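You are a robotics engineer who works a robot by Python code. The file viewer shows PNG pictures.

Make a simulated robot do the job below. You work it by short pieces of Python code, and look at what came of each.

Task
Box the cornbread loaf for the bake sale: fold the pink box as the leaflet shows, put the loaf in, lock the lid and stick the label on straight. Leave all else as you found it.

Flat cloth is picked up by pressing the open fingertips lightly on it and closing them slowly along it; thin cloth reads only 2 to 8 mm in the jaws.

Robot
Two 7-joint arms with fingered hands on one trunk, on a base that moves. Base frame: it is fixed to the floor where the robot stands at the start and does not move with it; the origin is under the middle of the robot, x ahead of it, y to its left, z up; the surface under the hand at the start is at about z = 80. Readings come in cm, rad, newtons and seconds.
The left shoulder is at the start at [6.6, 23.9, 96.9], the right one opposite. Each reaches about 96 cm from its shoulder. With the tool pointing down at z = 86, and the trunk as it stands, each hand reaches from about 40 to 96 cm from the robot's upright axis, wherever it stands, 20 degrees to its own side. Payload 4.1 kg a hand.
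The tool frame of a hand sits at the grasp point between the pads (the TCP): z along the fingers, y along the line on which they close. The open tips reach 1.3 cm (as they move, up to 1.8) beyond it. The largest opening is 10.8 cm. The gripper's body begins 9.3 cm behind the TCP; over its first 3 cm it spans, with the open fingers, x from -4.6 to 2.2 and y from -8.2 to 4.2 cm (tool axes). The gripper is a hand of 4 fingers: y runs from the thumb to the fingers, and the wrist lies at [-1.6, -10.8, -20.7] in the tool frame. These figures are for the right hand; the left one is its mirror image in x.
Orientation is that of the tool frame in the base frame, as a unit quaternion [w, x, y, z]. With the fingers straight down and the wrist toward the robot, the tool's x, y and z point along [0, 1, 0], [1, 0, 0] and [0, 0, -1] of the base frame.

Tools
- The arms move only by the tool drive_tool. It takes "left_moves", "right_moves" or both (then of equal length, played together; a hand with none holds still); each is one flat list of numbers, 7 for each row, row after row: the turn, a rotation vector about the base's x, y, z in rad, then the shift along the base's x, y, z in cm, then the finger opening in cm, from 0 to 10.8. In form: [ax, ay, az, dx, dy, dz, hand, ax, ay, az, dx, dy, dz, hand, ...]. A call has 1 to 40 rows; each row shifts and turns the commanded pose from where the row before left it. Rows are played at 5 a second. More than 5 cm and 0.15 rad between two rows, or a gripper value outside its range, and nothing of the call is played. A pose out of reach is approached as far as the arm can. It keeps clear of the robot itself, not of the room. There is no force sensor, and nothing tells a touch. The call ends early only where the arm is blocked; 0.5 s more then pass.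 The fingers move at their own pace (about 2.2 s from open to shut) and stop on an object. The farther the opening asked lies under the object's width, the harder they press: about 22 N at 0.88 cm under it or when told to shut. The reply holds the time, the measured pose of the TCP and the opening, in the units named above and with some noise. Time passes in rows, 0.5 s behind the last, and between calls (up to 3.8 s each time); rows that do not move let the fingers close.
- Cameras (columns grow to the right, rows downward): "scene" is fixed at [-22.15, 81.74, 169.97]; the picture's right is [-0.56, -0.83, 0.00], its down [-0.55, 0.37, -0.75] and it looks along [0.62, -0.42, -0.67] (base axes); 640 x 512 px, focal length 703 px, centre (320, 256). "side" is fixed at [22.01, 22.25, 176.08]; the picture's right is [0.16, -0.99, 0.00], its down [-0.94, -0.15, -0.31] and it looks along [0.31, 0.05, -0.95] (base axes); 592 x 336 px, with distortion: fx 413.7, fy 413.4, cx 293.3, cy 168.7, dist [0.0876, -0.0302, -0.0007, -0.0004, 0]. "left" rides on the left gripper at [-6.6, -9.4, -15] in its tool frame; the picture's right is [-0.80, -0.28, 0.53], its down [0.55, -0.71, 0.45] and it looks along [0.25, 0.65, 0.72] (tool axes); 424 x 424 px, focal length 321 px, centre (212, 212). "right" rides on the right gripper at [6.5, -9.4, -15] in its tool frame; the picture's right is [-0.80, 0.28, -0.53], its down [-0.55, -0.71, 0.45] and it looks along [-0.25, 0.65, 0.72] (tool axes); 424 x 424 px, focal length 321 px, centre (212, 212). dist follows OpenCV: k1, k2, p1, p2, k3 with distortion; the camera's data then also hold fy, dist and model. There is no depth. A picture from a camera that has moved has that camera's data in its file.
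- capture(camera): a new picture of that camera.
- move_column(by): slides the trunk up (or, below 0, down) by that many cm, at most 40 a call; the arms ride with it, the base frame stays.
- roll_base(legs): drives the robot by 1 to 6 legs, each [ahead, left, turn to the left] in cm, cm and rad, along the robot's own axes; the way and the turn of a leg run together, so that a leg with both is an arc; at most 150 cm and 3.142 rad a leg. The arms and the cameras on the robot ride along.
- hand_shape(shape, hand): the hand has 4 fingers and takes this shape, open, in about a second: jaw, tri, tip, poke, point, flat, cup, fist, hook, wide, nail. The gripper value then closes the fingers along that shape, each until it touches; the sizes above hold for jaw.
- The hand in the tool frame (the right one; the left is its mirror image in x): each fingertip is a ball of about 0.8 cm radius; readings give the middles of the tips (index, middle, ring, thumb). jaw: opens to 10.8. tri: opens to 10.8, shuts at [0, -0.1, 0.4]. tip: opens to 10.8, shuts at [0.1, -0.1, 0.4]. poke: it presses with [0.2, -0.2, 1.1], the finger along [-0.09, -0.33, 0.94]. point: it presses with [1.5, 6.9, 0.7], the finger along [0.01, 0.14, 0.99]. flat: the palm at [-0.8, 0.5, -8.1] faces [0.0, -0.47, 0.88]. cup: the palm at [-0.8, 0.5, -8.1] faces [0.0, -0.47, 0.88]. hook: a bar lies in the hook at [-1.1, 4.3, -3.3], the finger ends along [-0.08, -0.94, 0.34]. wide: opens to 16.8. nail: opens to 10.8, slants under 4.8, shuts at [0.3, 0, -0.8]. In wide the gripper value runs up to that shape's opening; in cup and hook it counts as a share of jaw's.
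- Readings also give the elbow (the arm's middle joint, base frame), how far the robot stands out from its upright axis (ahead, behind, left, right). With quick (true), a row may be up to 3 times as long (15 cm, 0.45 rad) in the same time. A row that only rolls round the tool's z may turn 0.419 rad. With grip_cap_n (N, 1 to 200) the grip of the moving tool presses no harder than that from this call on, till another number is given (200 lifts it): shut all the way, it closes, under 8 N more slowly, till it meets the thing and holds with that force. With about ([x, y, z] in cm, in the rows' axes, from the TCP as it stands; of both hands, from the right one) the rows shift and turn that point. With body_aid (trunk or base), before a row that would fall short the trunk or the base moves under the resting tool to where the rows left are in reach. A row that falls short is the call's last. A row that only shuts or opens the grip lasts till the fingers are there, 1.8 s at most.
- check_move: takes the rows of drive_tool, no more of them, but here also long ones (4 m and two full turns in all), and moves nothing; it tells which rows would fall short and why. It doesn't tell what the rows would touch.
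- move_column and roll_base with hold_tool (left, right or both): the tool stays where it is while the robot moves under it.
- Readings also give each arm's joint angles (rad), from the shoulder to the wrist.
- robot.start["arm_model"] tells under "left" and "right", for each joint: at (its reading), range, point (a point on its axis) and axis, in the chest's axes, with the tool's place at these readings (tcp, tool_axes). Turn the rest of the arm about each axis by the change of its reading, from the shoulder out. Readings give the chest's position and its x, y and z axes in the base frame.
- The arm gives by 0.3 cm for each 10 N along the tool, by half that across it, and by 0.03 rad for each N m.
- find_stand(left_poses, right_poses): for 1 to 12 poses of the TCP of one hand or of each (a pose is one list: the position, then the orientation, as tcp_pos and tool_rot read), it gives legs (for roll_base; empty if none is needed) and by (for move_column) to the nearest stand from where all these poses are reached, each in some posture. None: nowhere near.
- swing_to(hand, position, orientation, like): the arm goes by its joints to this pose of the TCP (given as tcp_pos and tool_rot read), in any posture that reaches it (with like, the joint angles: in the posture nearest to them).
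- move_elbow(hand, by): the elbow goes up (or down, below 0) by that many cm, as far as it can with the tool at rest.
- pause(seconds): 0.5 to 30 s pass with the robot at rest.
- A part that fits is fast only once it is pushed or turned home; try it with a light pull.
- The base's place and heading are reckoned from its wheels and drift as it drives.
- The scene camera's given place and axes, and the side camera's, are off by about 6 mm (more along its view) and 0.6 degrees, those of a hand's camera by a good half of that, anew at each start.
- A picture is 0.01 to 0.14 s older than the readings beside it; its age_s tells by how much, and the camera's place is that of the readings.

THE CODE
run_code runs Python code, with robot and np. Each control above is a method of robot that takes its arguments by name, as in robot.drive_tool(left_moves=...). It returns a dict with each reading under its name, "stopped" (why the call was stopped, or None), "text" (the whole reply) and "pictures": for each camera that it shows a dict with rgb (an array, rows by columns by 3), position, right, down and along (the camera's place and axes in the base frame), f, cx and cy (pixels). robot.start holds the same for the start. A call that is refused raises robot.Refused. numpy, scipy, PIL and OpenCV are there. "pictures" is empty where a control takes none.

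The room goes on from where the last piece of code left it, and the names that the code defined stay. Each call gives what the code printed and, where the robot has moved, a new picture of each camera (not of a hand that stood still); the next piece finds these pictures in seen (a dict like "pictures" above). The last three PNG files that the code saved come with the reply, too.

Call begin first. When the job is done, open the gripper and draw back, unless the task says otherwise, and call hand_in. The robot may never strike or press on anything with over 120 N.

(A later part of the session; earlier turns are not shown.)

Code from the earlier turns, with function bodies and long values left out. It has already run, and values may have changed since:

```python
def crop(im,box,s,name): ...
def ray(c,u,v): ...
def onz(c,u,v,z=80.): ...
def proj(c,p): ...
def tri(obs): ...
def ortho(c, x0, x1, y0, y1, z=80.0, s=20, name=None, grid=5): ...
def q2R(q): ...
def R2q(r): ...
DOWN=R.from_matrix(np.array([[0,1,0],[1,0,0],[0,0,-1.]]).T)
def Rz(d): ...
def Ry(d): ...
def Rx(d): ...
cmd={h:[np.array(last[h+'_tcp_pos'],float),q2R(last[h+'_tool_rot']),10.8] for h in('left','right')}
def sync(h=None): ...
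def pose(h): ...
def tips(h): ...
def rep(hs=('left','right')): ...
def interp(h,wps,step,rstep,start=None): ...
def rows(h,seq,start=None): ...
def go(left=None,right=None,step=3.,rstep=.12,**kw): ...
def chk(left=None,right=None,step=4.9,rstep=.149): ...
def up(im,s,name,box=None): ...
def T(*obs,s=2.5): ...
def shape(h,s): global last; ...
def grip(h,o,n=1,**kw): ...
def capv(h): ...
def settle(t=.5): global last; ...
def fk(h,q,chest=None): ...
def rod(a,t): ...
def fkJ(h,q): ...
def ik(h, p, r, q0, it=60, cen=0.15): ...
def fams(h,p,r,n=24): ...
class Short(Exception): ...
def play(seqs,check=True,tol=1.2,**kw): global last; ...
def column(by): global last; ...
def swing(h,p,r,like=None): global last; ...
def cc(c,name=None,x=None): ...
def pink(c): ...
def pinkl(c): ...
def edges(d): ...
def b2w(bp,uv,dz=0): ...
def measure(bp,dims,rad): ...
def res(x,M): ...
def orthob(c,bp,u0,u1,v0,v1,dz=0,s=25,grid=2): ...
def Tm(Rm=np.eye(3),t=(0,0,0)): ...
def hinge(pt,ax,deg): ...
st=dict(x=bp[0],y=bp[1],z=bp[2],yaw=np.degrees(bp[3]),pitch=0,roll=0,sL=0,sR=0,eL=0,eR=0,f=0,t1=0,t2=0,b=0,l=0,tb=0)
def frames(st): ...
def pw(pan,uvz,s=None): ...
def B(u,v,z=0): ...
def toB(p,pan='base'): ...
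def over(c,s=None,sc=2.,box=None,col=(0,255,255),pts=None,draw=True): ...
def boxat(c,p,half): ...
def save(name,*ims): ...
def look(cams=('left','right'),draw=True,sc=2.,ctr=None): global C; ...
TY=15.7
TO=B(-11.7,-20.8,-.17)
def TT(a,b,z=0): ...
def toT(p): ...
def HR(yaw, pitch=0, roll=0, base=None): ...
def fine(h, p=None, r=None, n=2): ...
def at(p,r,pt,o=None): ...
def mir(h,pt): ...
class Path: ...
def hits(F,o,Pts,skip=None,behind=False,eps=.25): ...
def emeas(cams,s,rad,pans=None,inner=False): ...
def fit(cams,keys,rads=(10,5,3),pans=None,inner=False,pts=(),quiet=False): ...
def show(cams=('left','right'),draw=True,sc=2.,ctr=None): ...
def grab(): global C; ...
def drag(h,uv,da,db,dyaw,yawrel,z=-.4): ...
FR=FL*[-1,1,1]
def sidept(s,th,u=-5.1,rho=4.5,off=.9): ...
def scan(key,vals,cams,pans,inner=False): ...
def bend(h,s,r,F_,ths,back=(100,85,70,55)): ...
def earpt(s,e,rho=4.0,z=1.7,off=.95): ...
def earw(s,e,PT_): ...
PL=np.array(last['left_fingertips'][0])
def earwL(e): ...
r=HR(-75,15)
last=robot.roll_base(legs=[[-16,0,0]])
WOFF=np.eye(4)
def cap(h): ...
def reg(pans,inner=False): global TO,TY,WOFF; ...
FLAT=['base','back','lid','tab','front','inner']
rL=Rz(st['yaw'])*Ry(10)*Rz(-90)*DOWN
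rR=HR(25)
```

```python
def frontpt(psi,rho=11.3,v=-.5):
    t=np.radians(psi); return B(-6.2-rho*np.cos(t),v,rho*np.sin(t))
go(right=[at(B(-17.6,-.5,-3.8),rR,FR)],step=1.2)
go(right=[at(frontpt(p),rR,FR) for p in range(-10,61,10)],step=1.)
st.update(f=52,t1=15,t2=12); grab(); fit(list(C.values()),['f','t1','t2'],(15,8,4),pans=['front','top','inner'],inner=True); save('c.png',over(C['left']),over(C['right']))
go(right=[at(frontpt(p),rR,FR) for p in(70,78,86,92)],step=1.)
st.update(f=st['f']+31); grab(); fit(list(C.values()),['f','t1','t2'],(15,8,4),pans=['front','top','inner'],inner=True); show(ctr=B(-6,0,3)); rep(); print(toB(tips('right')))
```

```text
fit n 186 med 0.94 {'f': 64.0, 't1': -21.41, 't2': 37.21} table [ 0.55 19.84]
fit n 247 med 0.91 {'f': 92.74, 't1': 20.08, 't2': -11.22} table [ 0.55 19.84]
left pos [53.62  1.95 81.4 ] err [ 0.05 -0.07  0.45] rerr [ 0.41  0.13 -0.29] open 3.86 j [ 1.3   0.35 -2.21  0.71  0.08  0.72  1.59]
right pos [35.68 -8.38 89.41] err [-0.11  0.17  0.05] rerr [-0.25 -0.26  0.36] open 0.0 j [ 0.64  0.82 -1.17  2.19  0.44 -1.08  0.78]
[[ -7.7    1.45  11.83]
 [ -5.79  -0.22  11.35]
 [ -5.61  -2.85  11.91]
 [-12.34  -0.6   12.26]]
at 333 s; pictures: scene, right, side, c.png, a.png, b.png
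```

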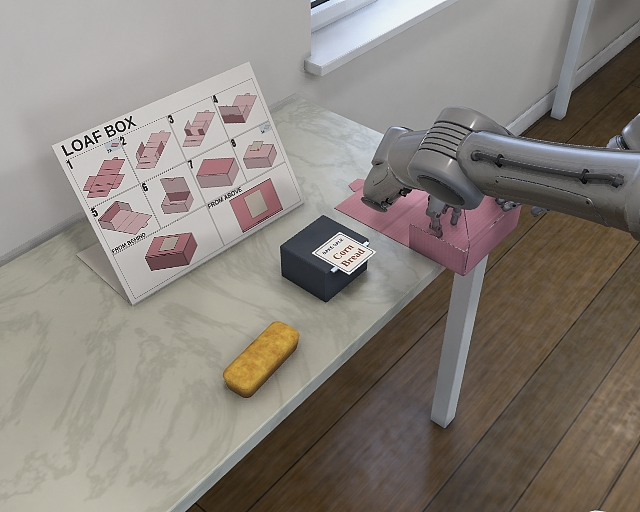

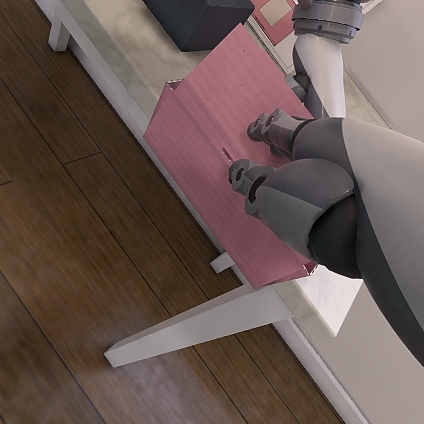

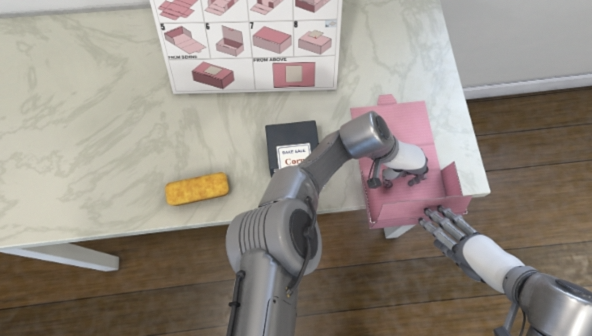

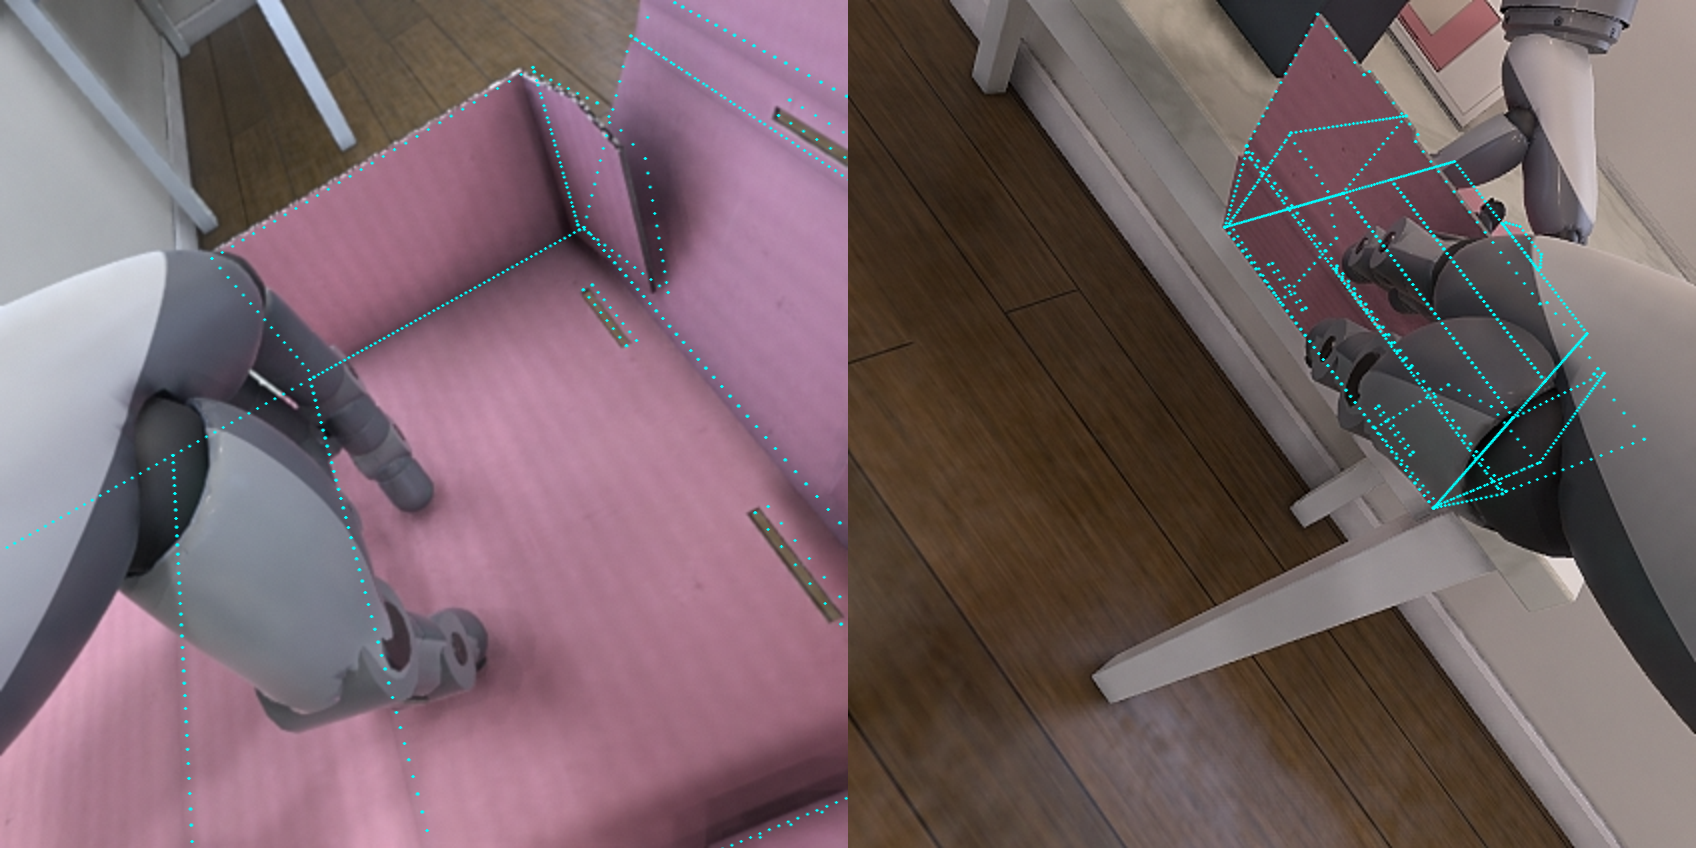

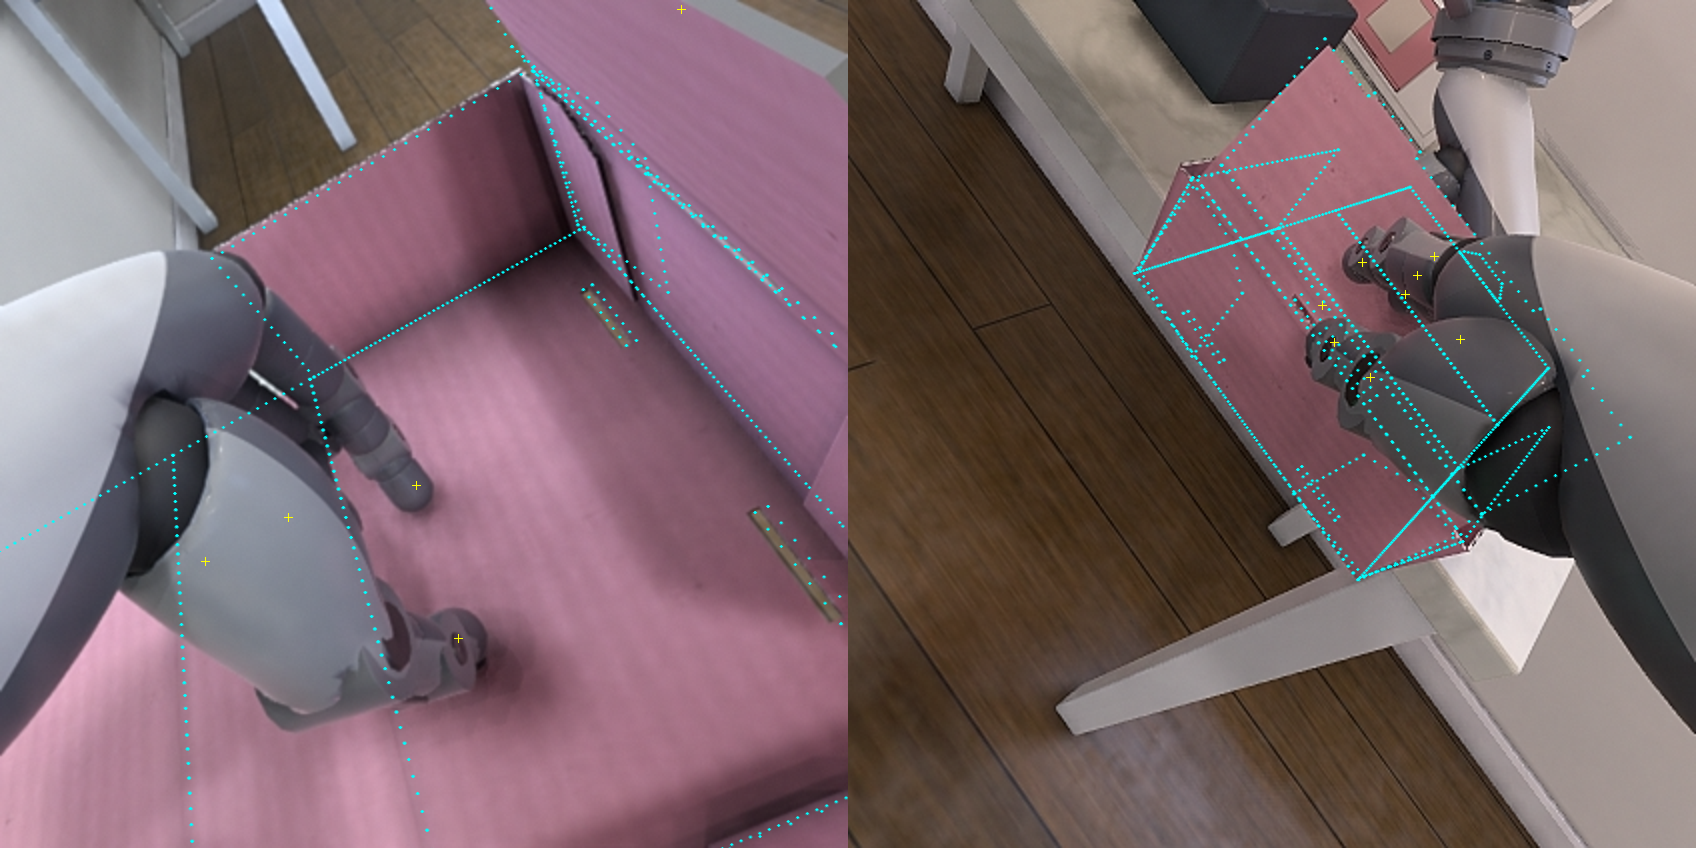

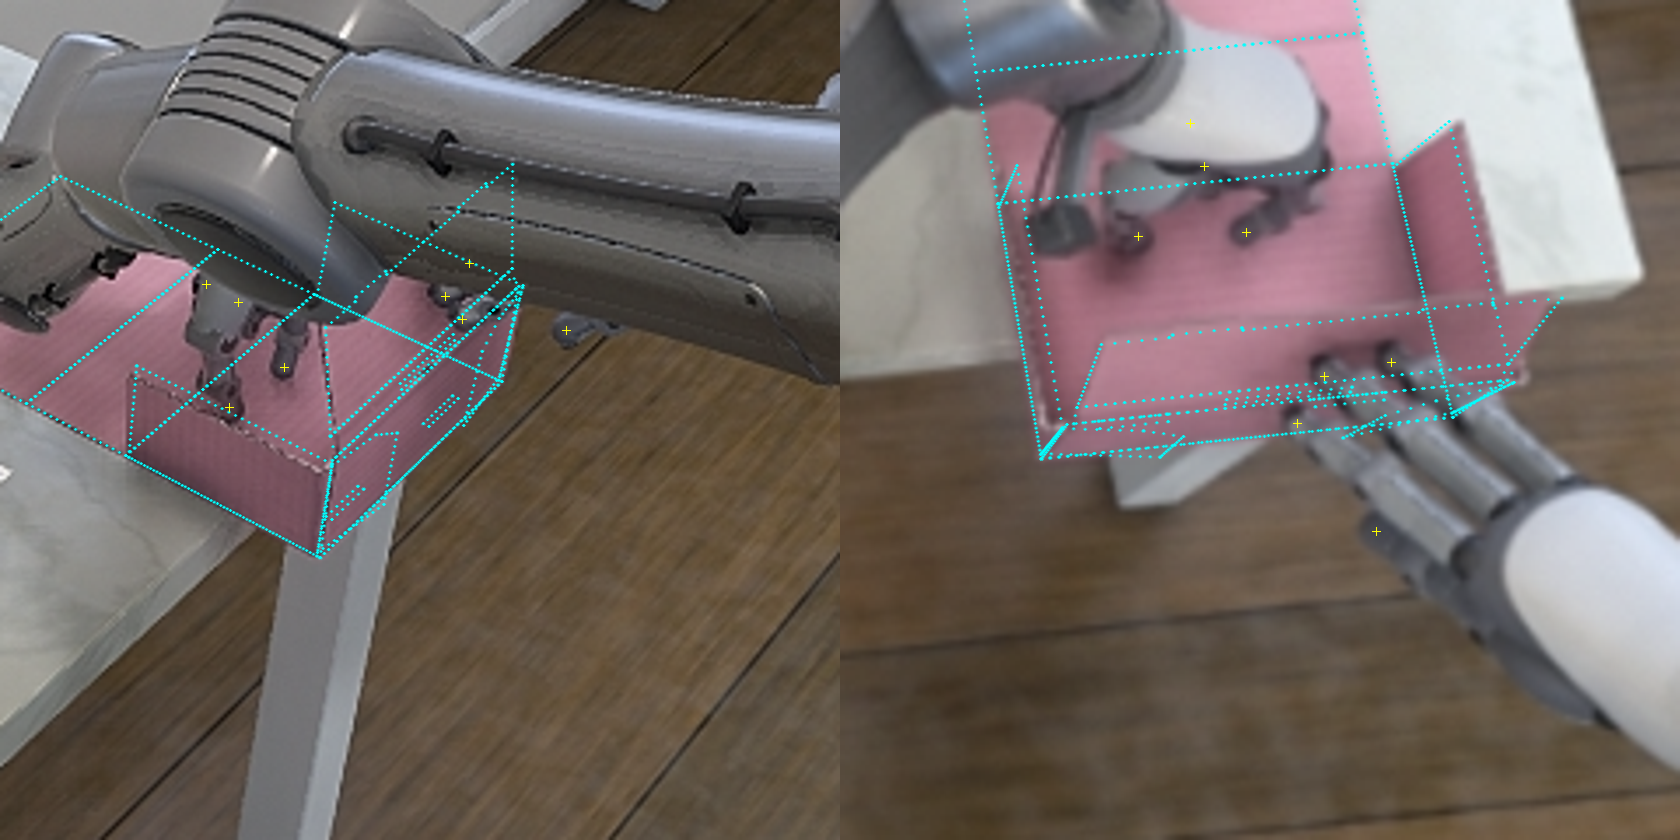

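```python
go(right=[at(frontpt(p),rR,FR) for p in(80,68,56,44)]+[at(frontpt(38,15),rR,FR),at(B(-23,-3,9),rR,FR)],step=1.2)
shape('right','jaw'); grip('right',7); print(last['right_fingertips'])
st.update(f=56,t1=0,t2=0,sL=84,sR=84,eL=85,eR=85); grab(); print(scan('f',np.arange(40,75,2),list(C.values()),['front','top','inner']))
fit(list(C.values()),['f','t1'],(8,4),pans=['front','top','inner'],inner=True)
fit(list(C.values()),['sL','sR','eL','eR'],(6,4),pans=['sideL','sideR','earL','earR'],inner=True); show(ctr=B(-6,0,3)); rep()
```

```text
[[0.94, 4.19, 0.44], [-0.98, 4.34, 0.41], [-2.82, 4.29, 0.01], [-0.37, -4.19, 0.3]]
[34, 39, 42, 48, 54, 65, 77, 121, 161, 148, 122, 79, 60, 36, 29, 28, 27, 25]
fit n 263 med 0.71 {'f': 55.5, 't1': 1.87} table [ 0.55 19.84]
fit n 250 med 0.65 {'sL': 80.83, 'sR': 84.53, 'eL': 82.21, 'eR': 84.85} table [ 0.55 19.84]
left pos [53.62  1.95 81.4 ] err [ 0.05 -0.07  0.45] rerr [0.44 0.14 0.05] open 3.87 j [ 1.29  0.35 -2.21  0.7   0.08  0.73  1.58]
right pos [ 20.1  -15.4   87.06] err [ 0.18  0.22 -0.01] rerr [-0.3  -0.11  0.25] open 6.9 j [ 0.25  1.03 -1.22  2.48  0.07 -1.05  0.83]
at 339 s; pictures: scene, right, side, a.png, b.png
```

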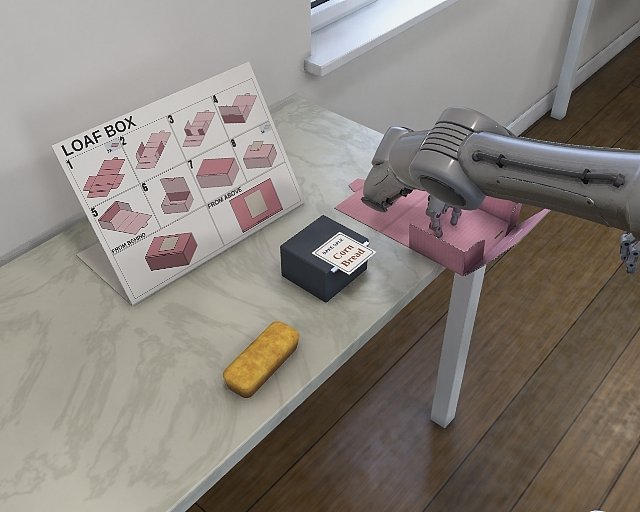

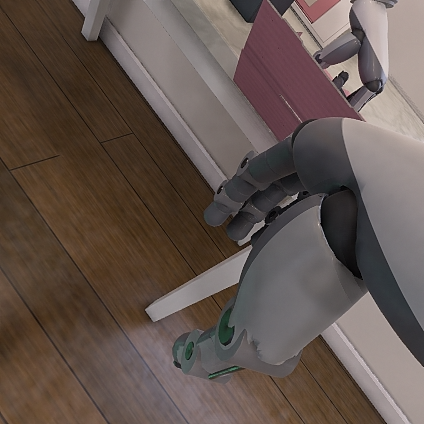

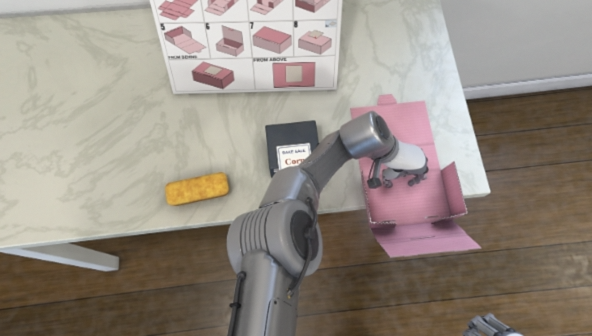

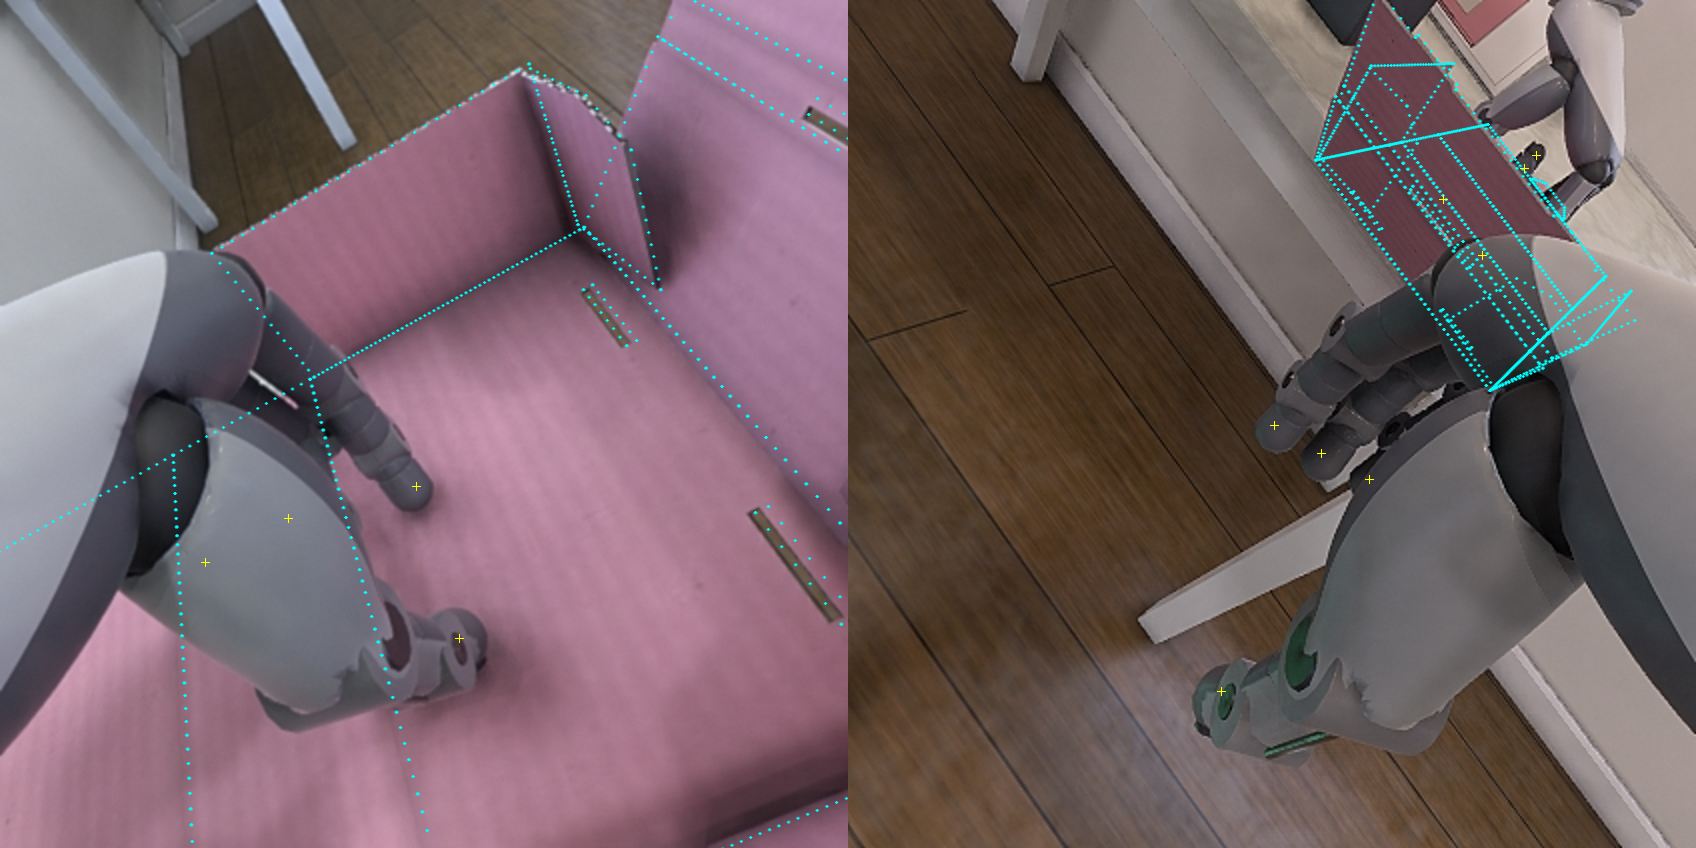

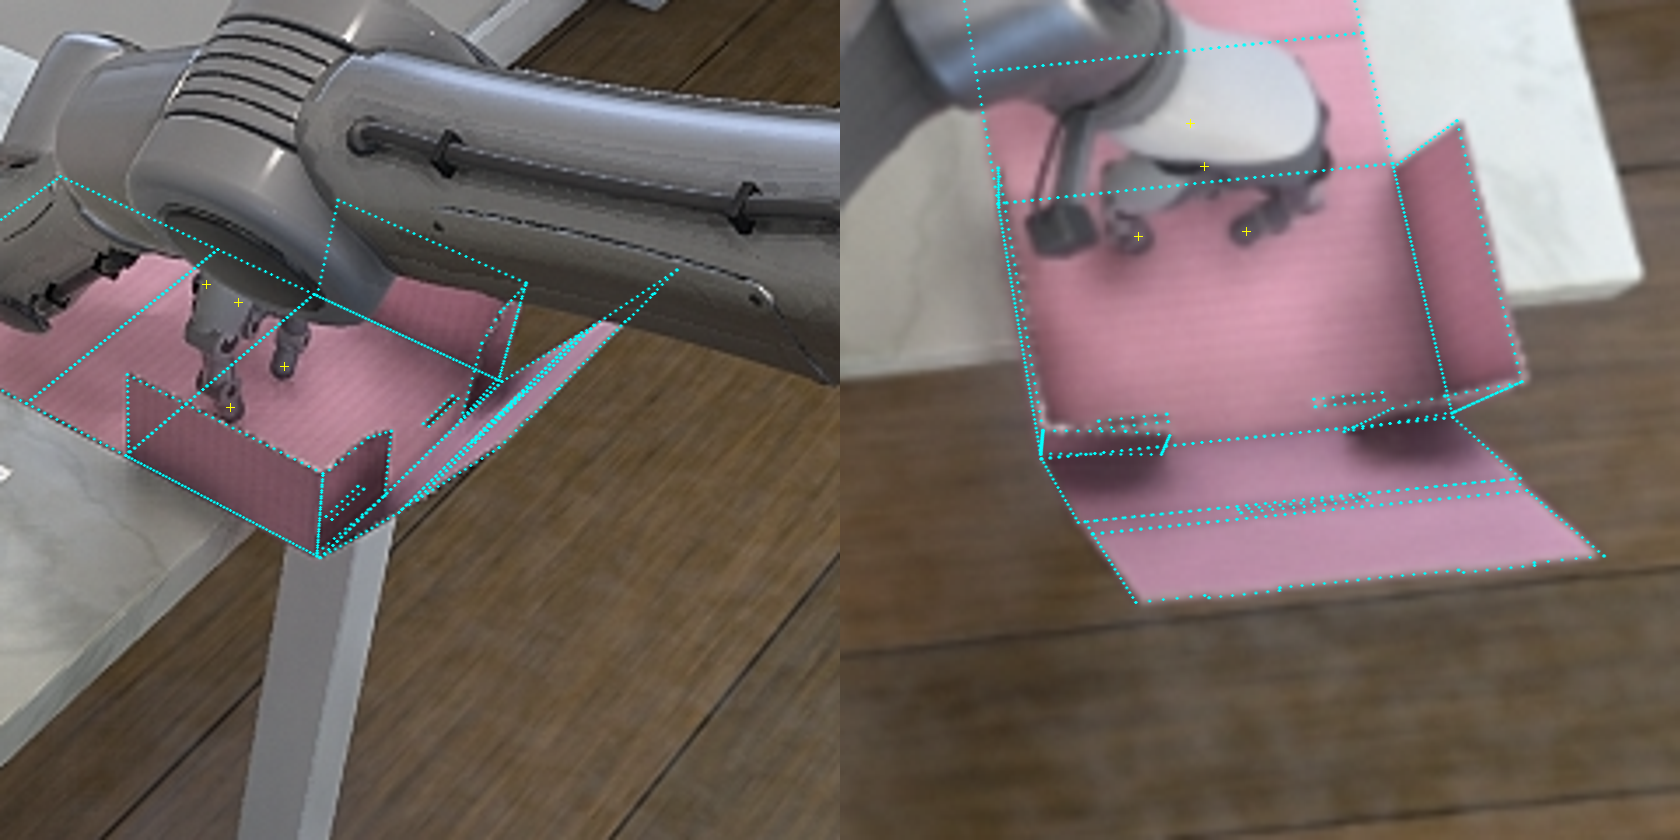

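```python
def jaw2(pf,pt,v=0.,yaw=0):
    pf=np.array(pf,float);pt=np.array(pt,float); d=pf-pt; L=np.linalg.norm(d); pit=np.degrees(np.arctan2(d[1],d[0])); r=HR(yaw,pit); m=(pf+pt)/2
    return (B(m[0],v,m[1])-r.apply([0,0,.35]),r,float(L-1.5))
def jaw1(pf,pit=35,o=7,v=0.):
    pf=np.array(pf,float); t=np.radians(pit); return jaw2(pf,pf-(o+1.5)*np.array([np.cos(t),np.sin(t)]),v)
def fp(psi,rho=11.3): t=np.radians(psi); return (-6.2-rho*np.cos(t),rho*np.sin(t))
go(right=[jaw1(fp(38,14)),jaw1(fp(42))],step=2); fine('right'); print(toB(tips('right')))
go(right=[jaw1(fp(p)) for p in(50,60,70,80,90)]+[jaw1((-4.3,11.7)),jaw1((-2.72,11.0))],step=.8)
st.update(f=91,t1=33,t2=17,eL=92,eR=92); grab()
fit(list(C.values()),['f','t1','t2'],(8,4),pans=['front','top','inner'],inner=True); show(ctr=B(-4,0,4),draw=False); save('c.png',over(C['left']),over(C['right'])); rep(); print(toB(tips('right')))
```

```text
[[-14.62   0.95   7.42]
 [-14.51  -0.97   7.53]
 [-14.78  -2.81   7.84]
 [-21.64  -0.37   2.68]]
fit n 350 med 0.70 {'f': 94.51, 't1': 22.91, 't2': 23.95} table [ 0.55 19.84]
left pos [53.62  1.98 81.41] err [ 0.05 -0.04  0.46] rerr [ 0.32  0.   -0.17] open 3.9 j [ 1.3   0.35 -2.21  0.71  0.08  0.72  1.59]
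right pos [44.56 -1.61 89.09] err [0.21 0.02 0.07] rerr [ 0.   -0.01  0.22] open 6.97 j [ 0.27  0.36 -0.93  1.78 -0.65 -0.82  1.18]
[[-2.47  0.84 11.12]
 [-2.47 -0.94 11.17]
 [-2.67 -2.84 11.37]
 [-9.53 -0.41  6.22]]
at 348 s; pictures: scene, right, side, a.png, b.png, c.png
```

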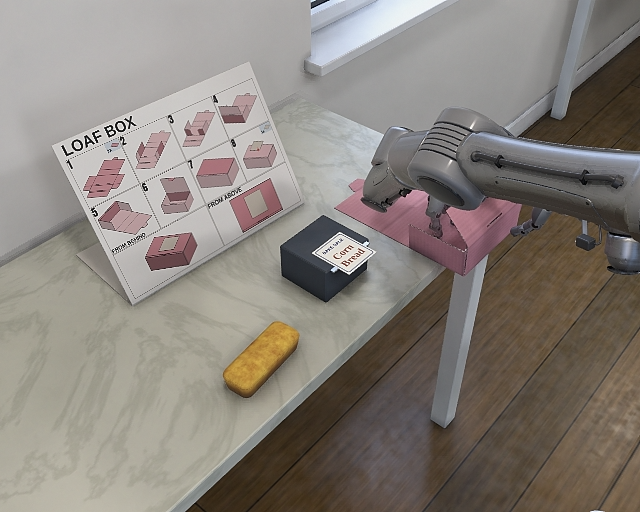

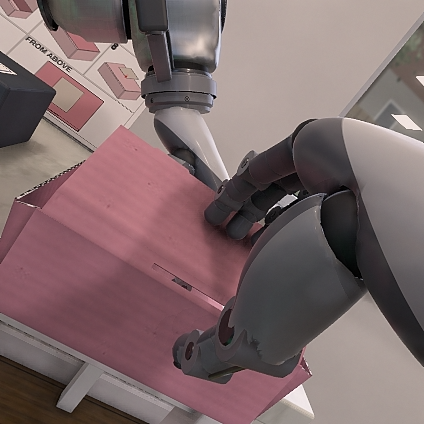

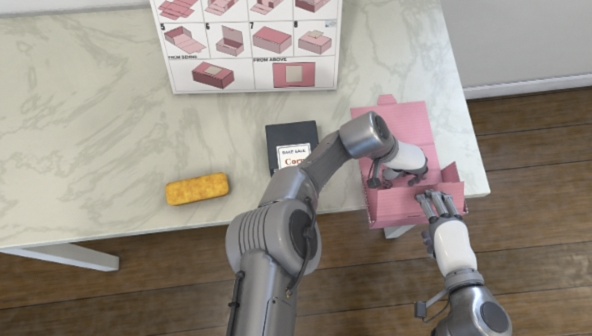

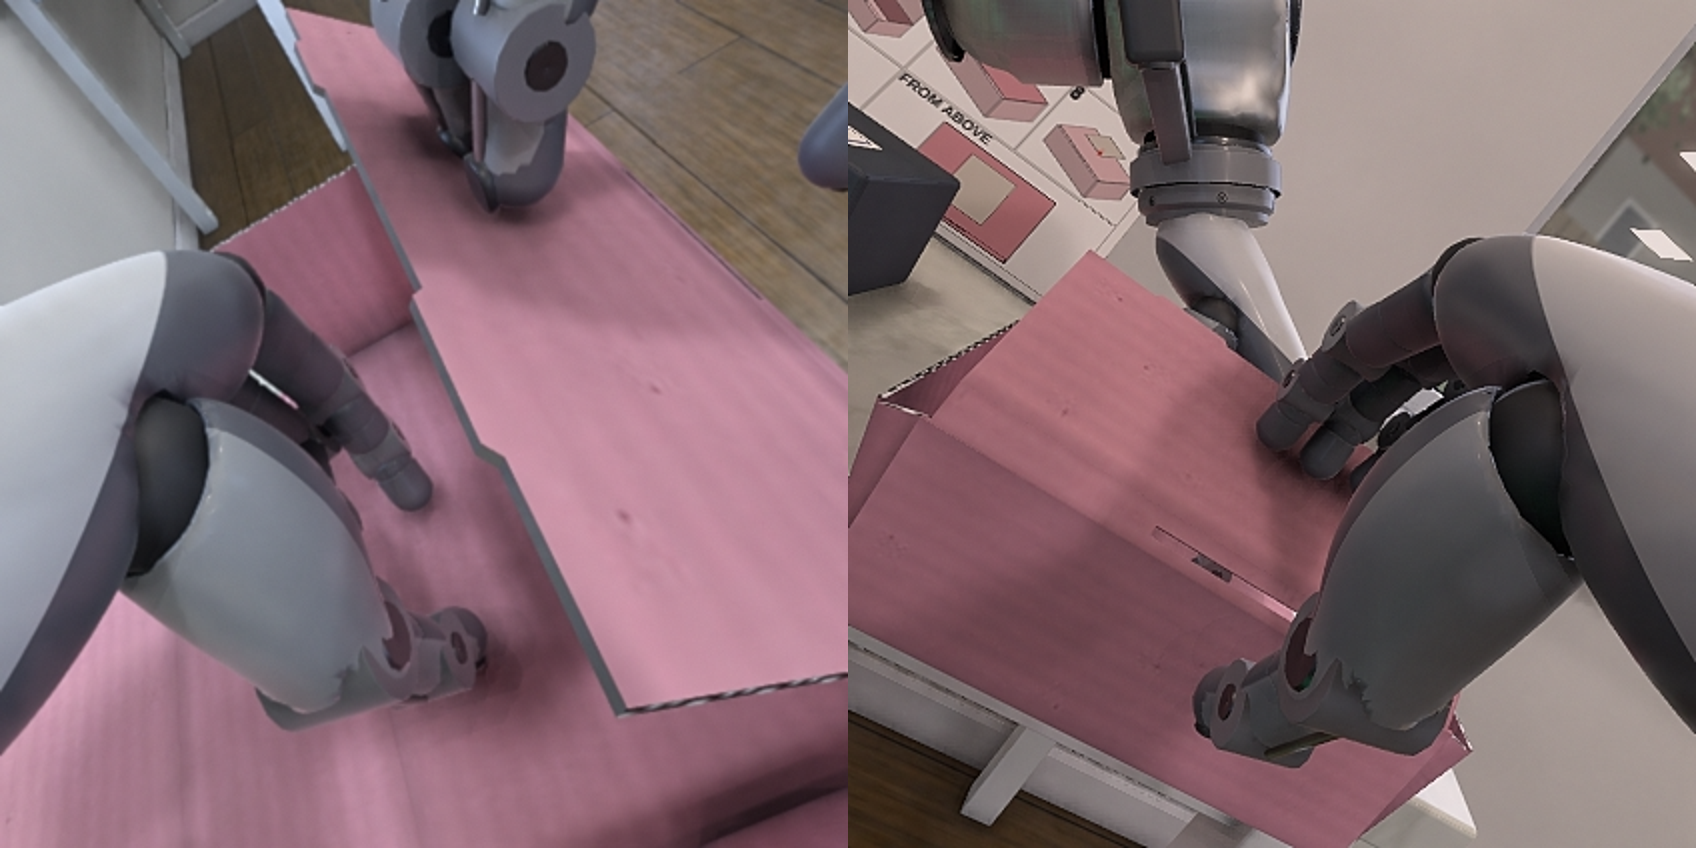

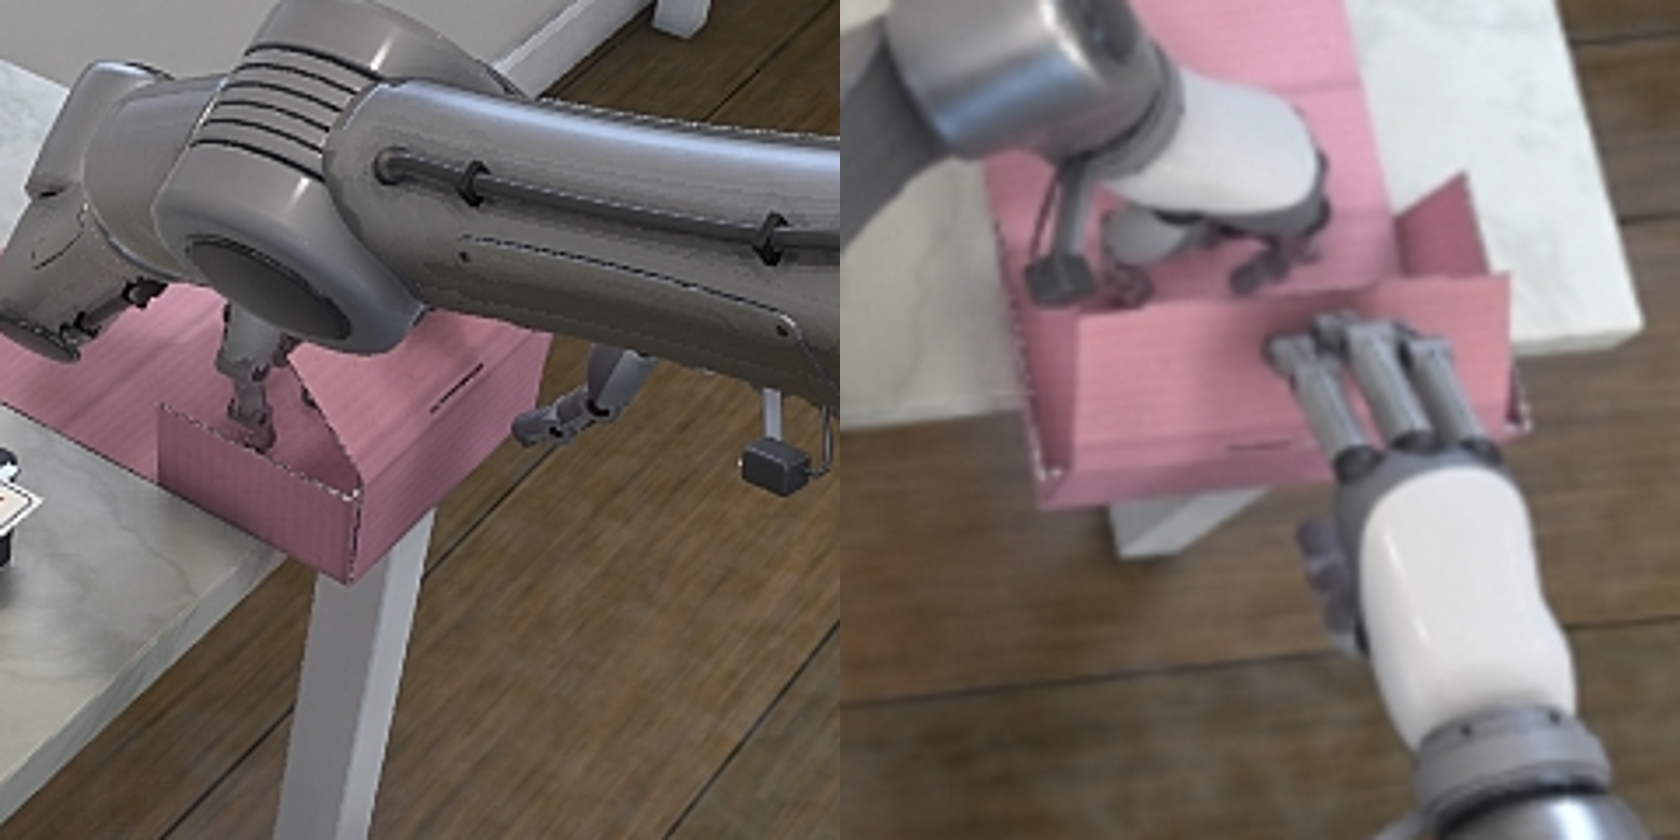

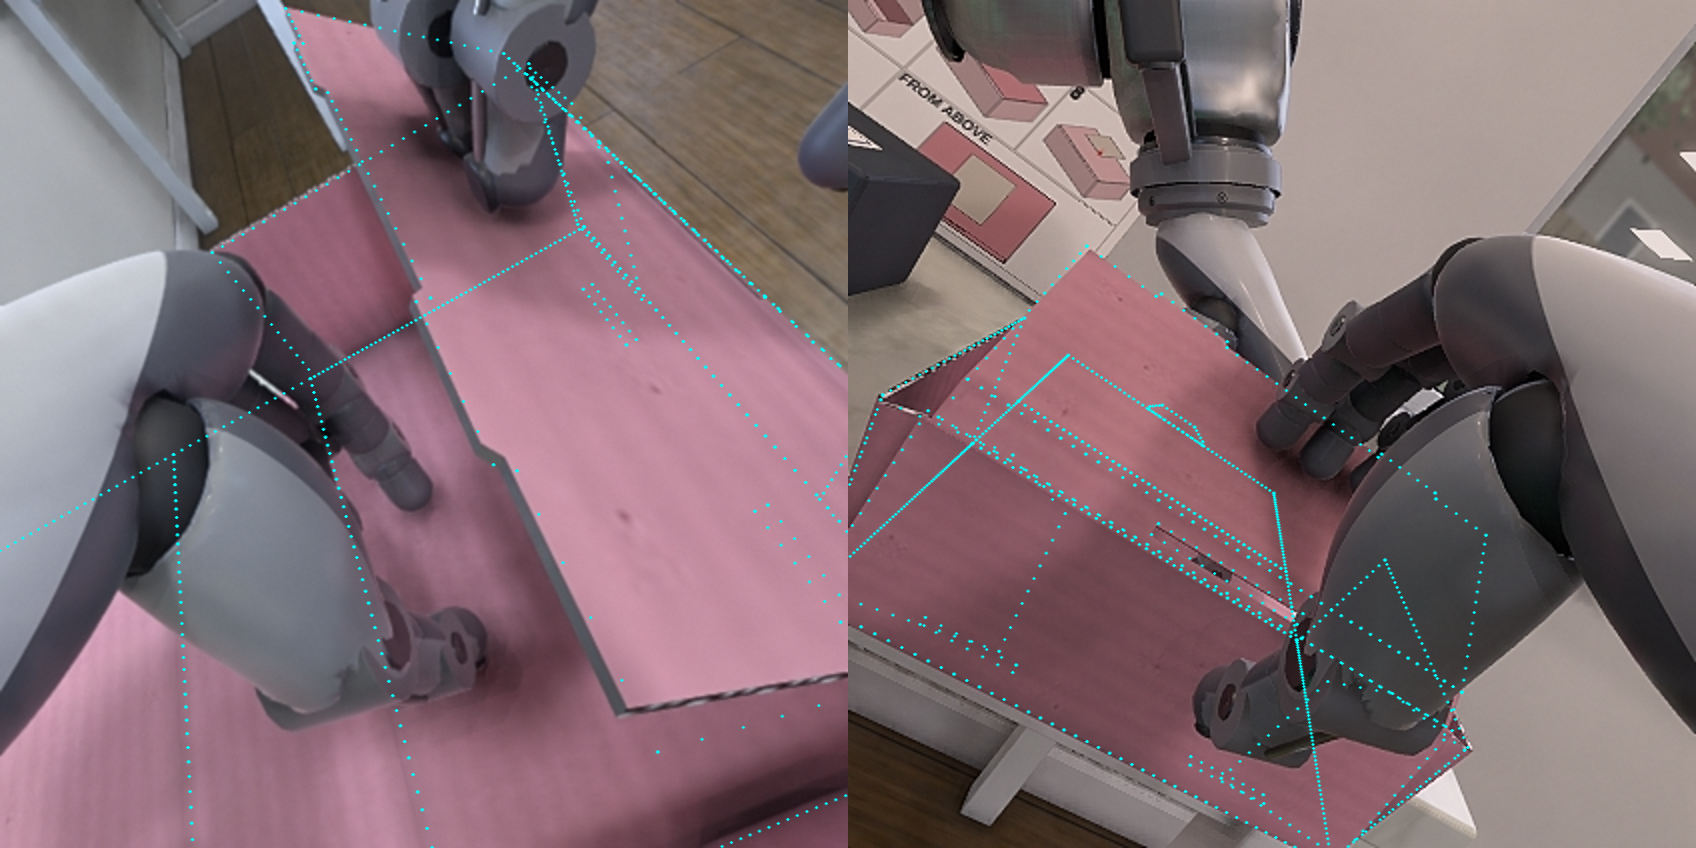

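```python
go(right=[jaw1((-1.5,9.6)),jaw2((-.85,8.2),(-7.4,3.4))],step=.6,rstep=.06)
st.update(f=90,t1=55,t2=35); grab(); save('c.png',over(C['left'],draw=False),over(C['right'],draw=False)); print(toB(tips('right')))
go(right=[jaw2((-.7,7.0),(-7.35,3.4)),jaw2((-.7,5.97),(-7.3,3.3))],step=.6,rstep=.06)
st.update(f=90,t1=70,t2=46); grab(); fit(list(C.values()),['f','t1','t2'],(8,4),pans=['front','top','inner'],inner=True); show(ctr=B(-4,0,4),draw=False);  rep(); print(toB(tips('right')))
```

```text
[[-0.8   0.85  8.35]
 [-0.77 -0.9   8.35]
 [-1.04 -2.69  8.6 ]
 [-7.4  -0.3   3.56]]
fit n 271 med 0.51 {'f': 92.36, 't1': 64.1, 't2': 47.3} table [ 0.55 19.84]
left pos [53.62  1.98 81.41] err [ 0.05 -0.04  0.46] rerr [ 0.32  0.   -0.17] open 3.9 j [ 1.3   0.35 -2.21  0.71  0.08  0.72  1.59]
right pos [46.63 -0.96 85.26] err [0.09 0.06 0.13] rerr [ 0.14 -0.53  0.11] open 5.66 j [ 0.4   0.35 -0.97  1.7  -0.34 -0.95  1.06]
[[-0.6   0.82  6.09]
 [-0.54 -0.91  6.05]
 [-0.65 -2.76  6.43]
 [-7.35 -0.36  3.45]]
at 351 s; pictures: scene, right, side, c.png, a.png, b.png
```

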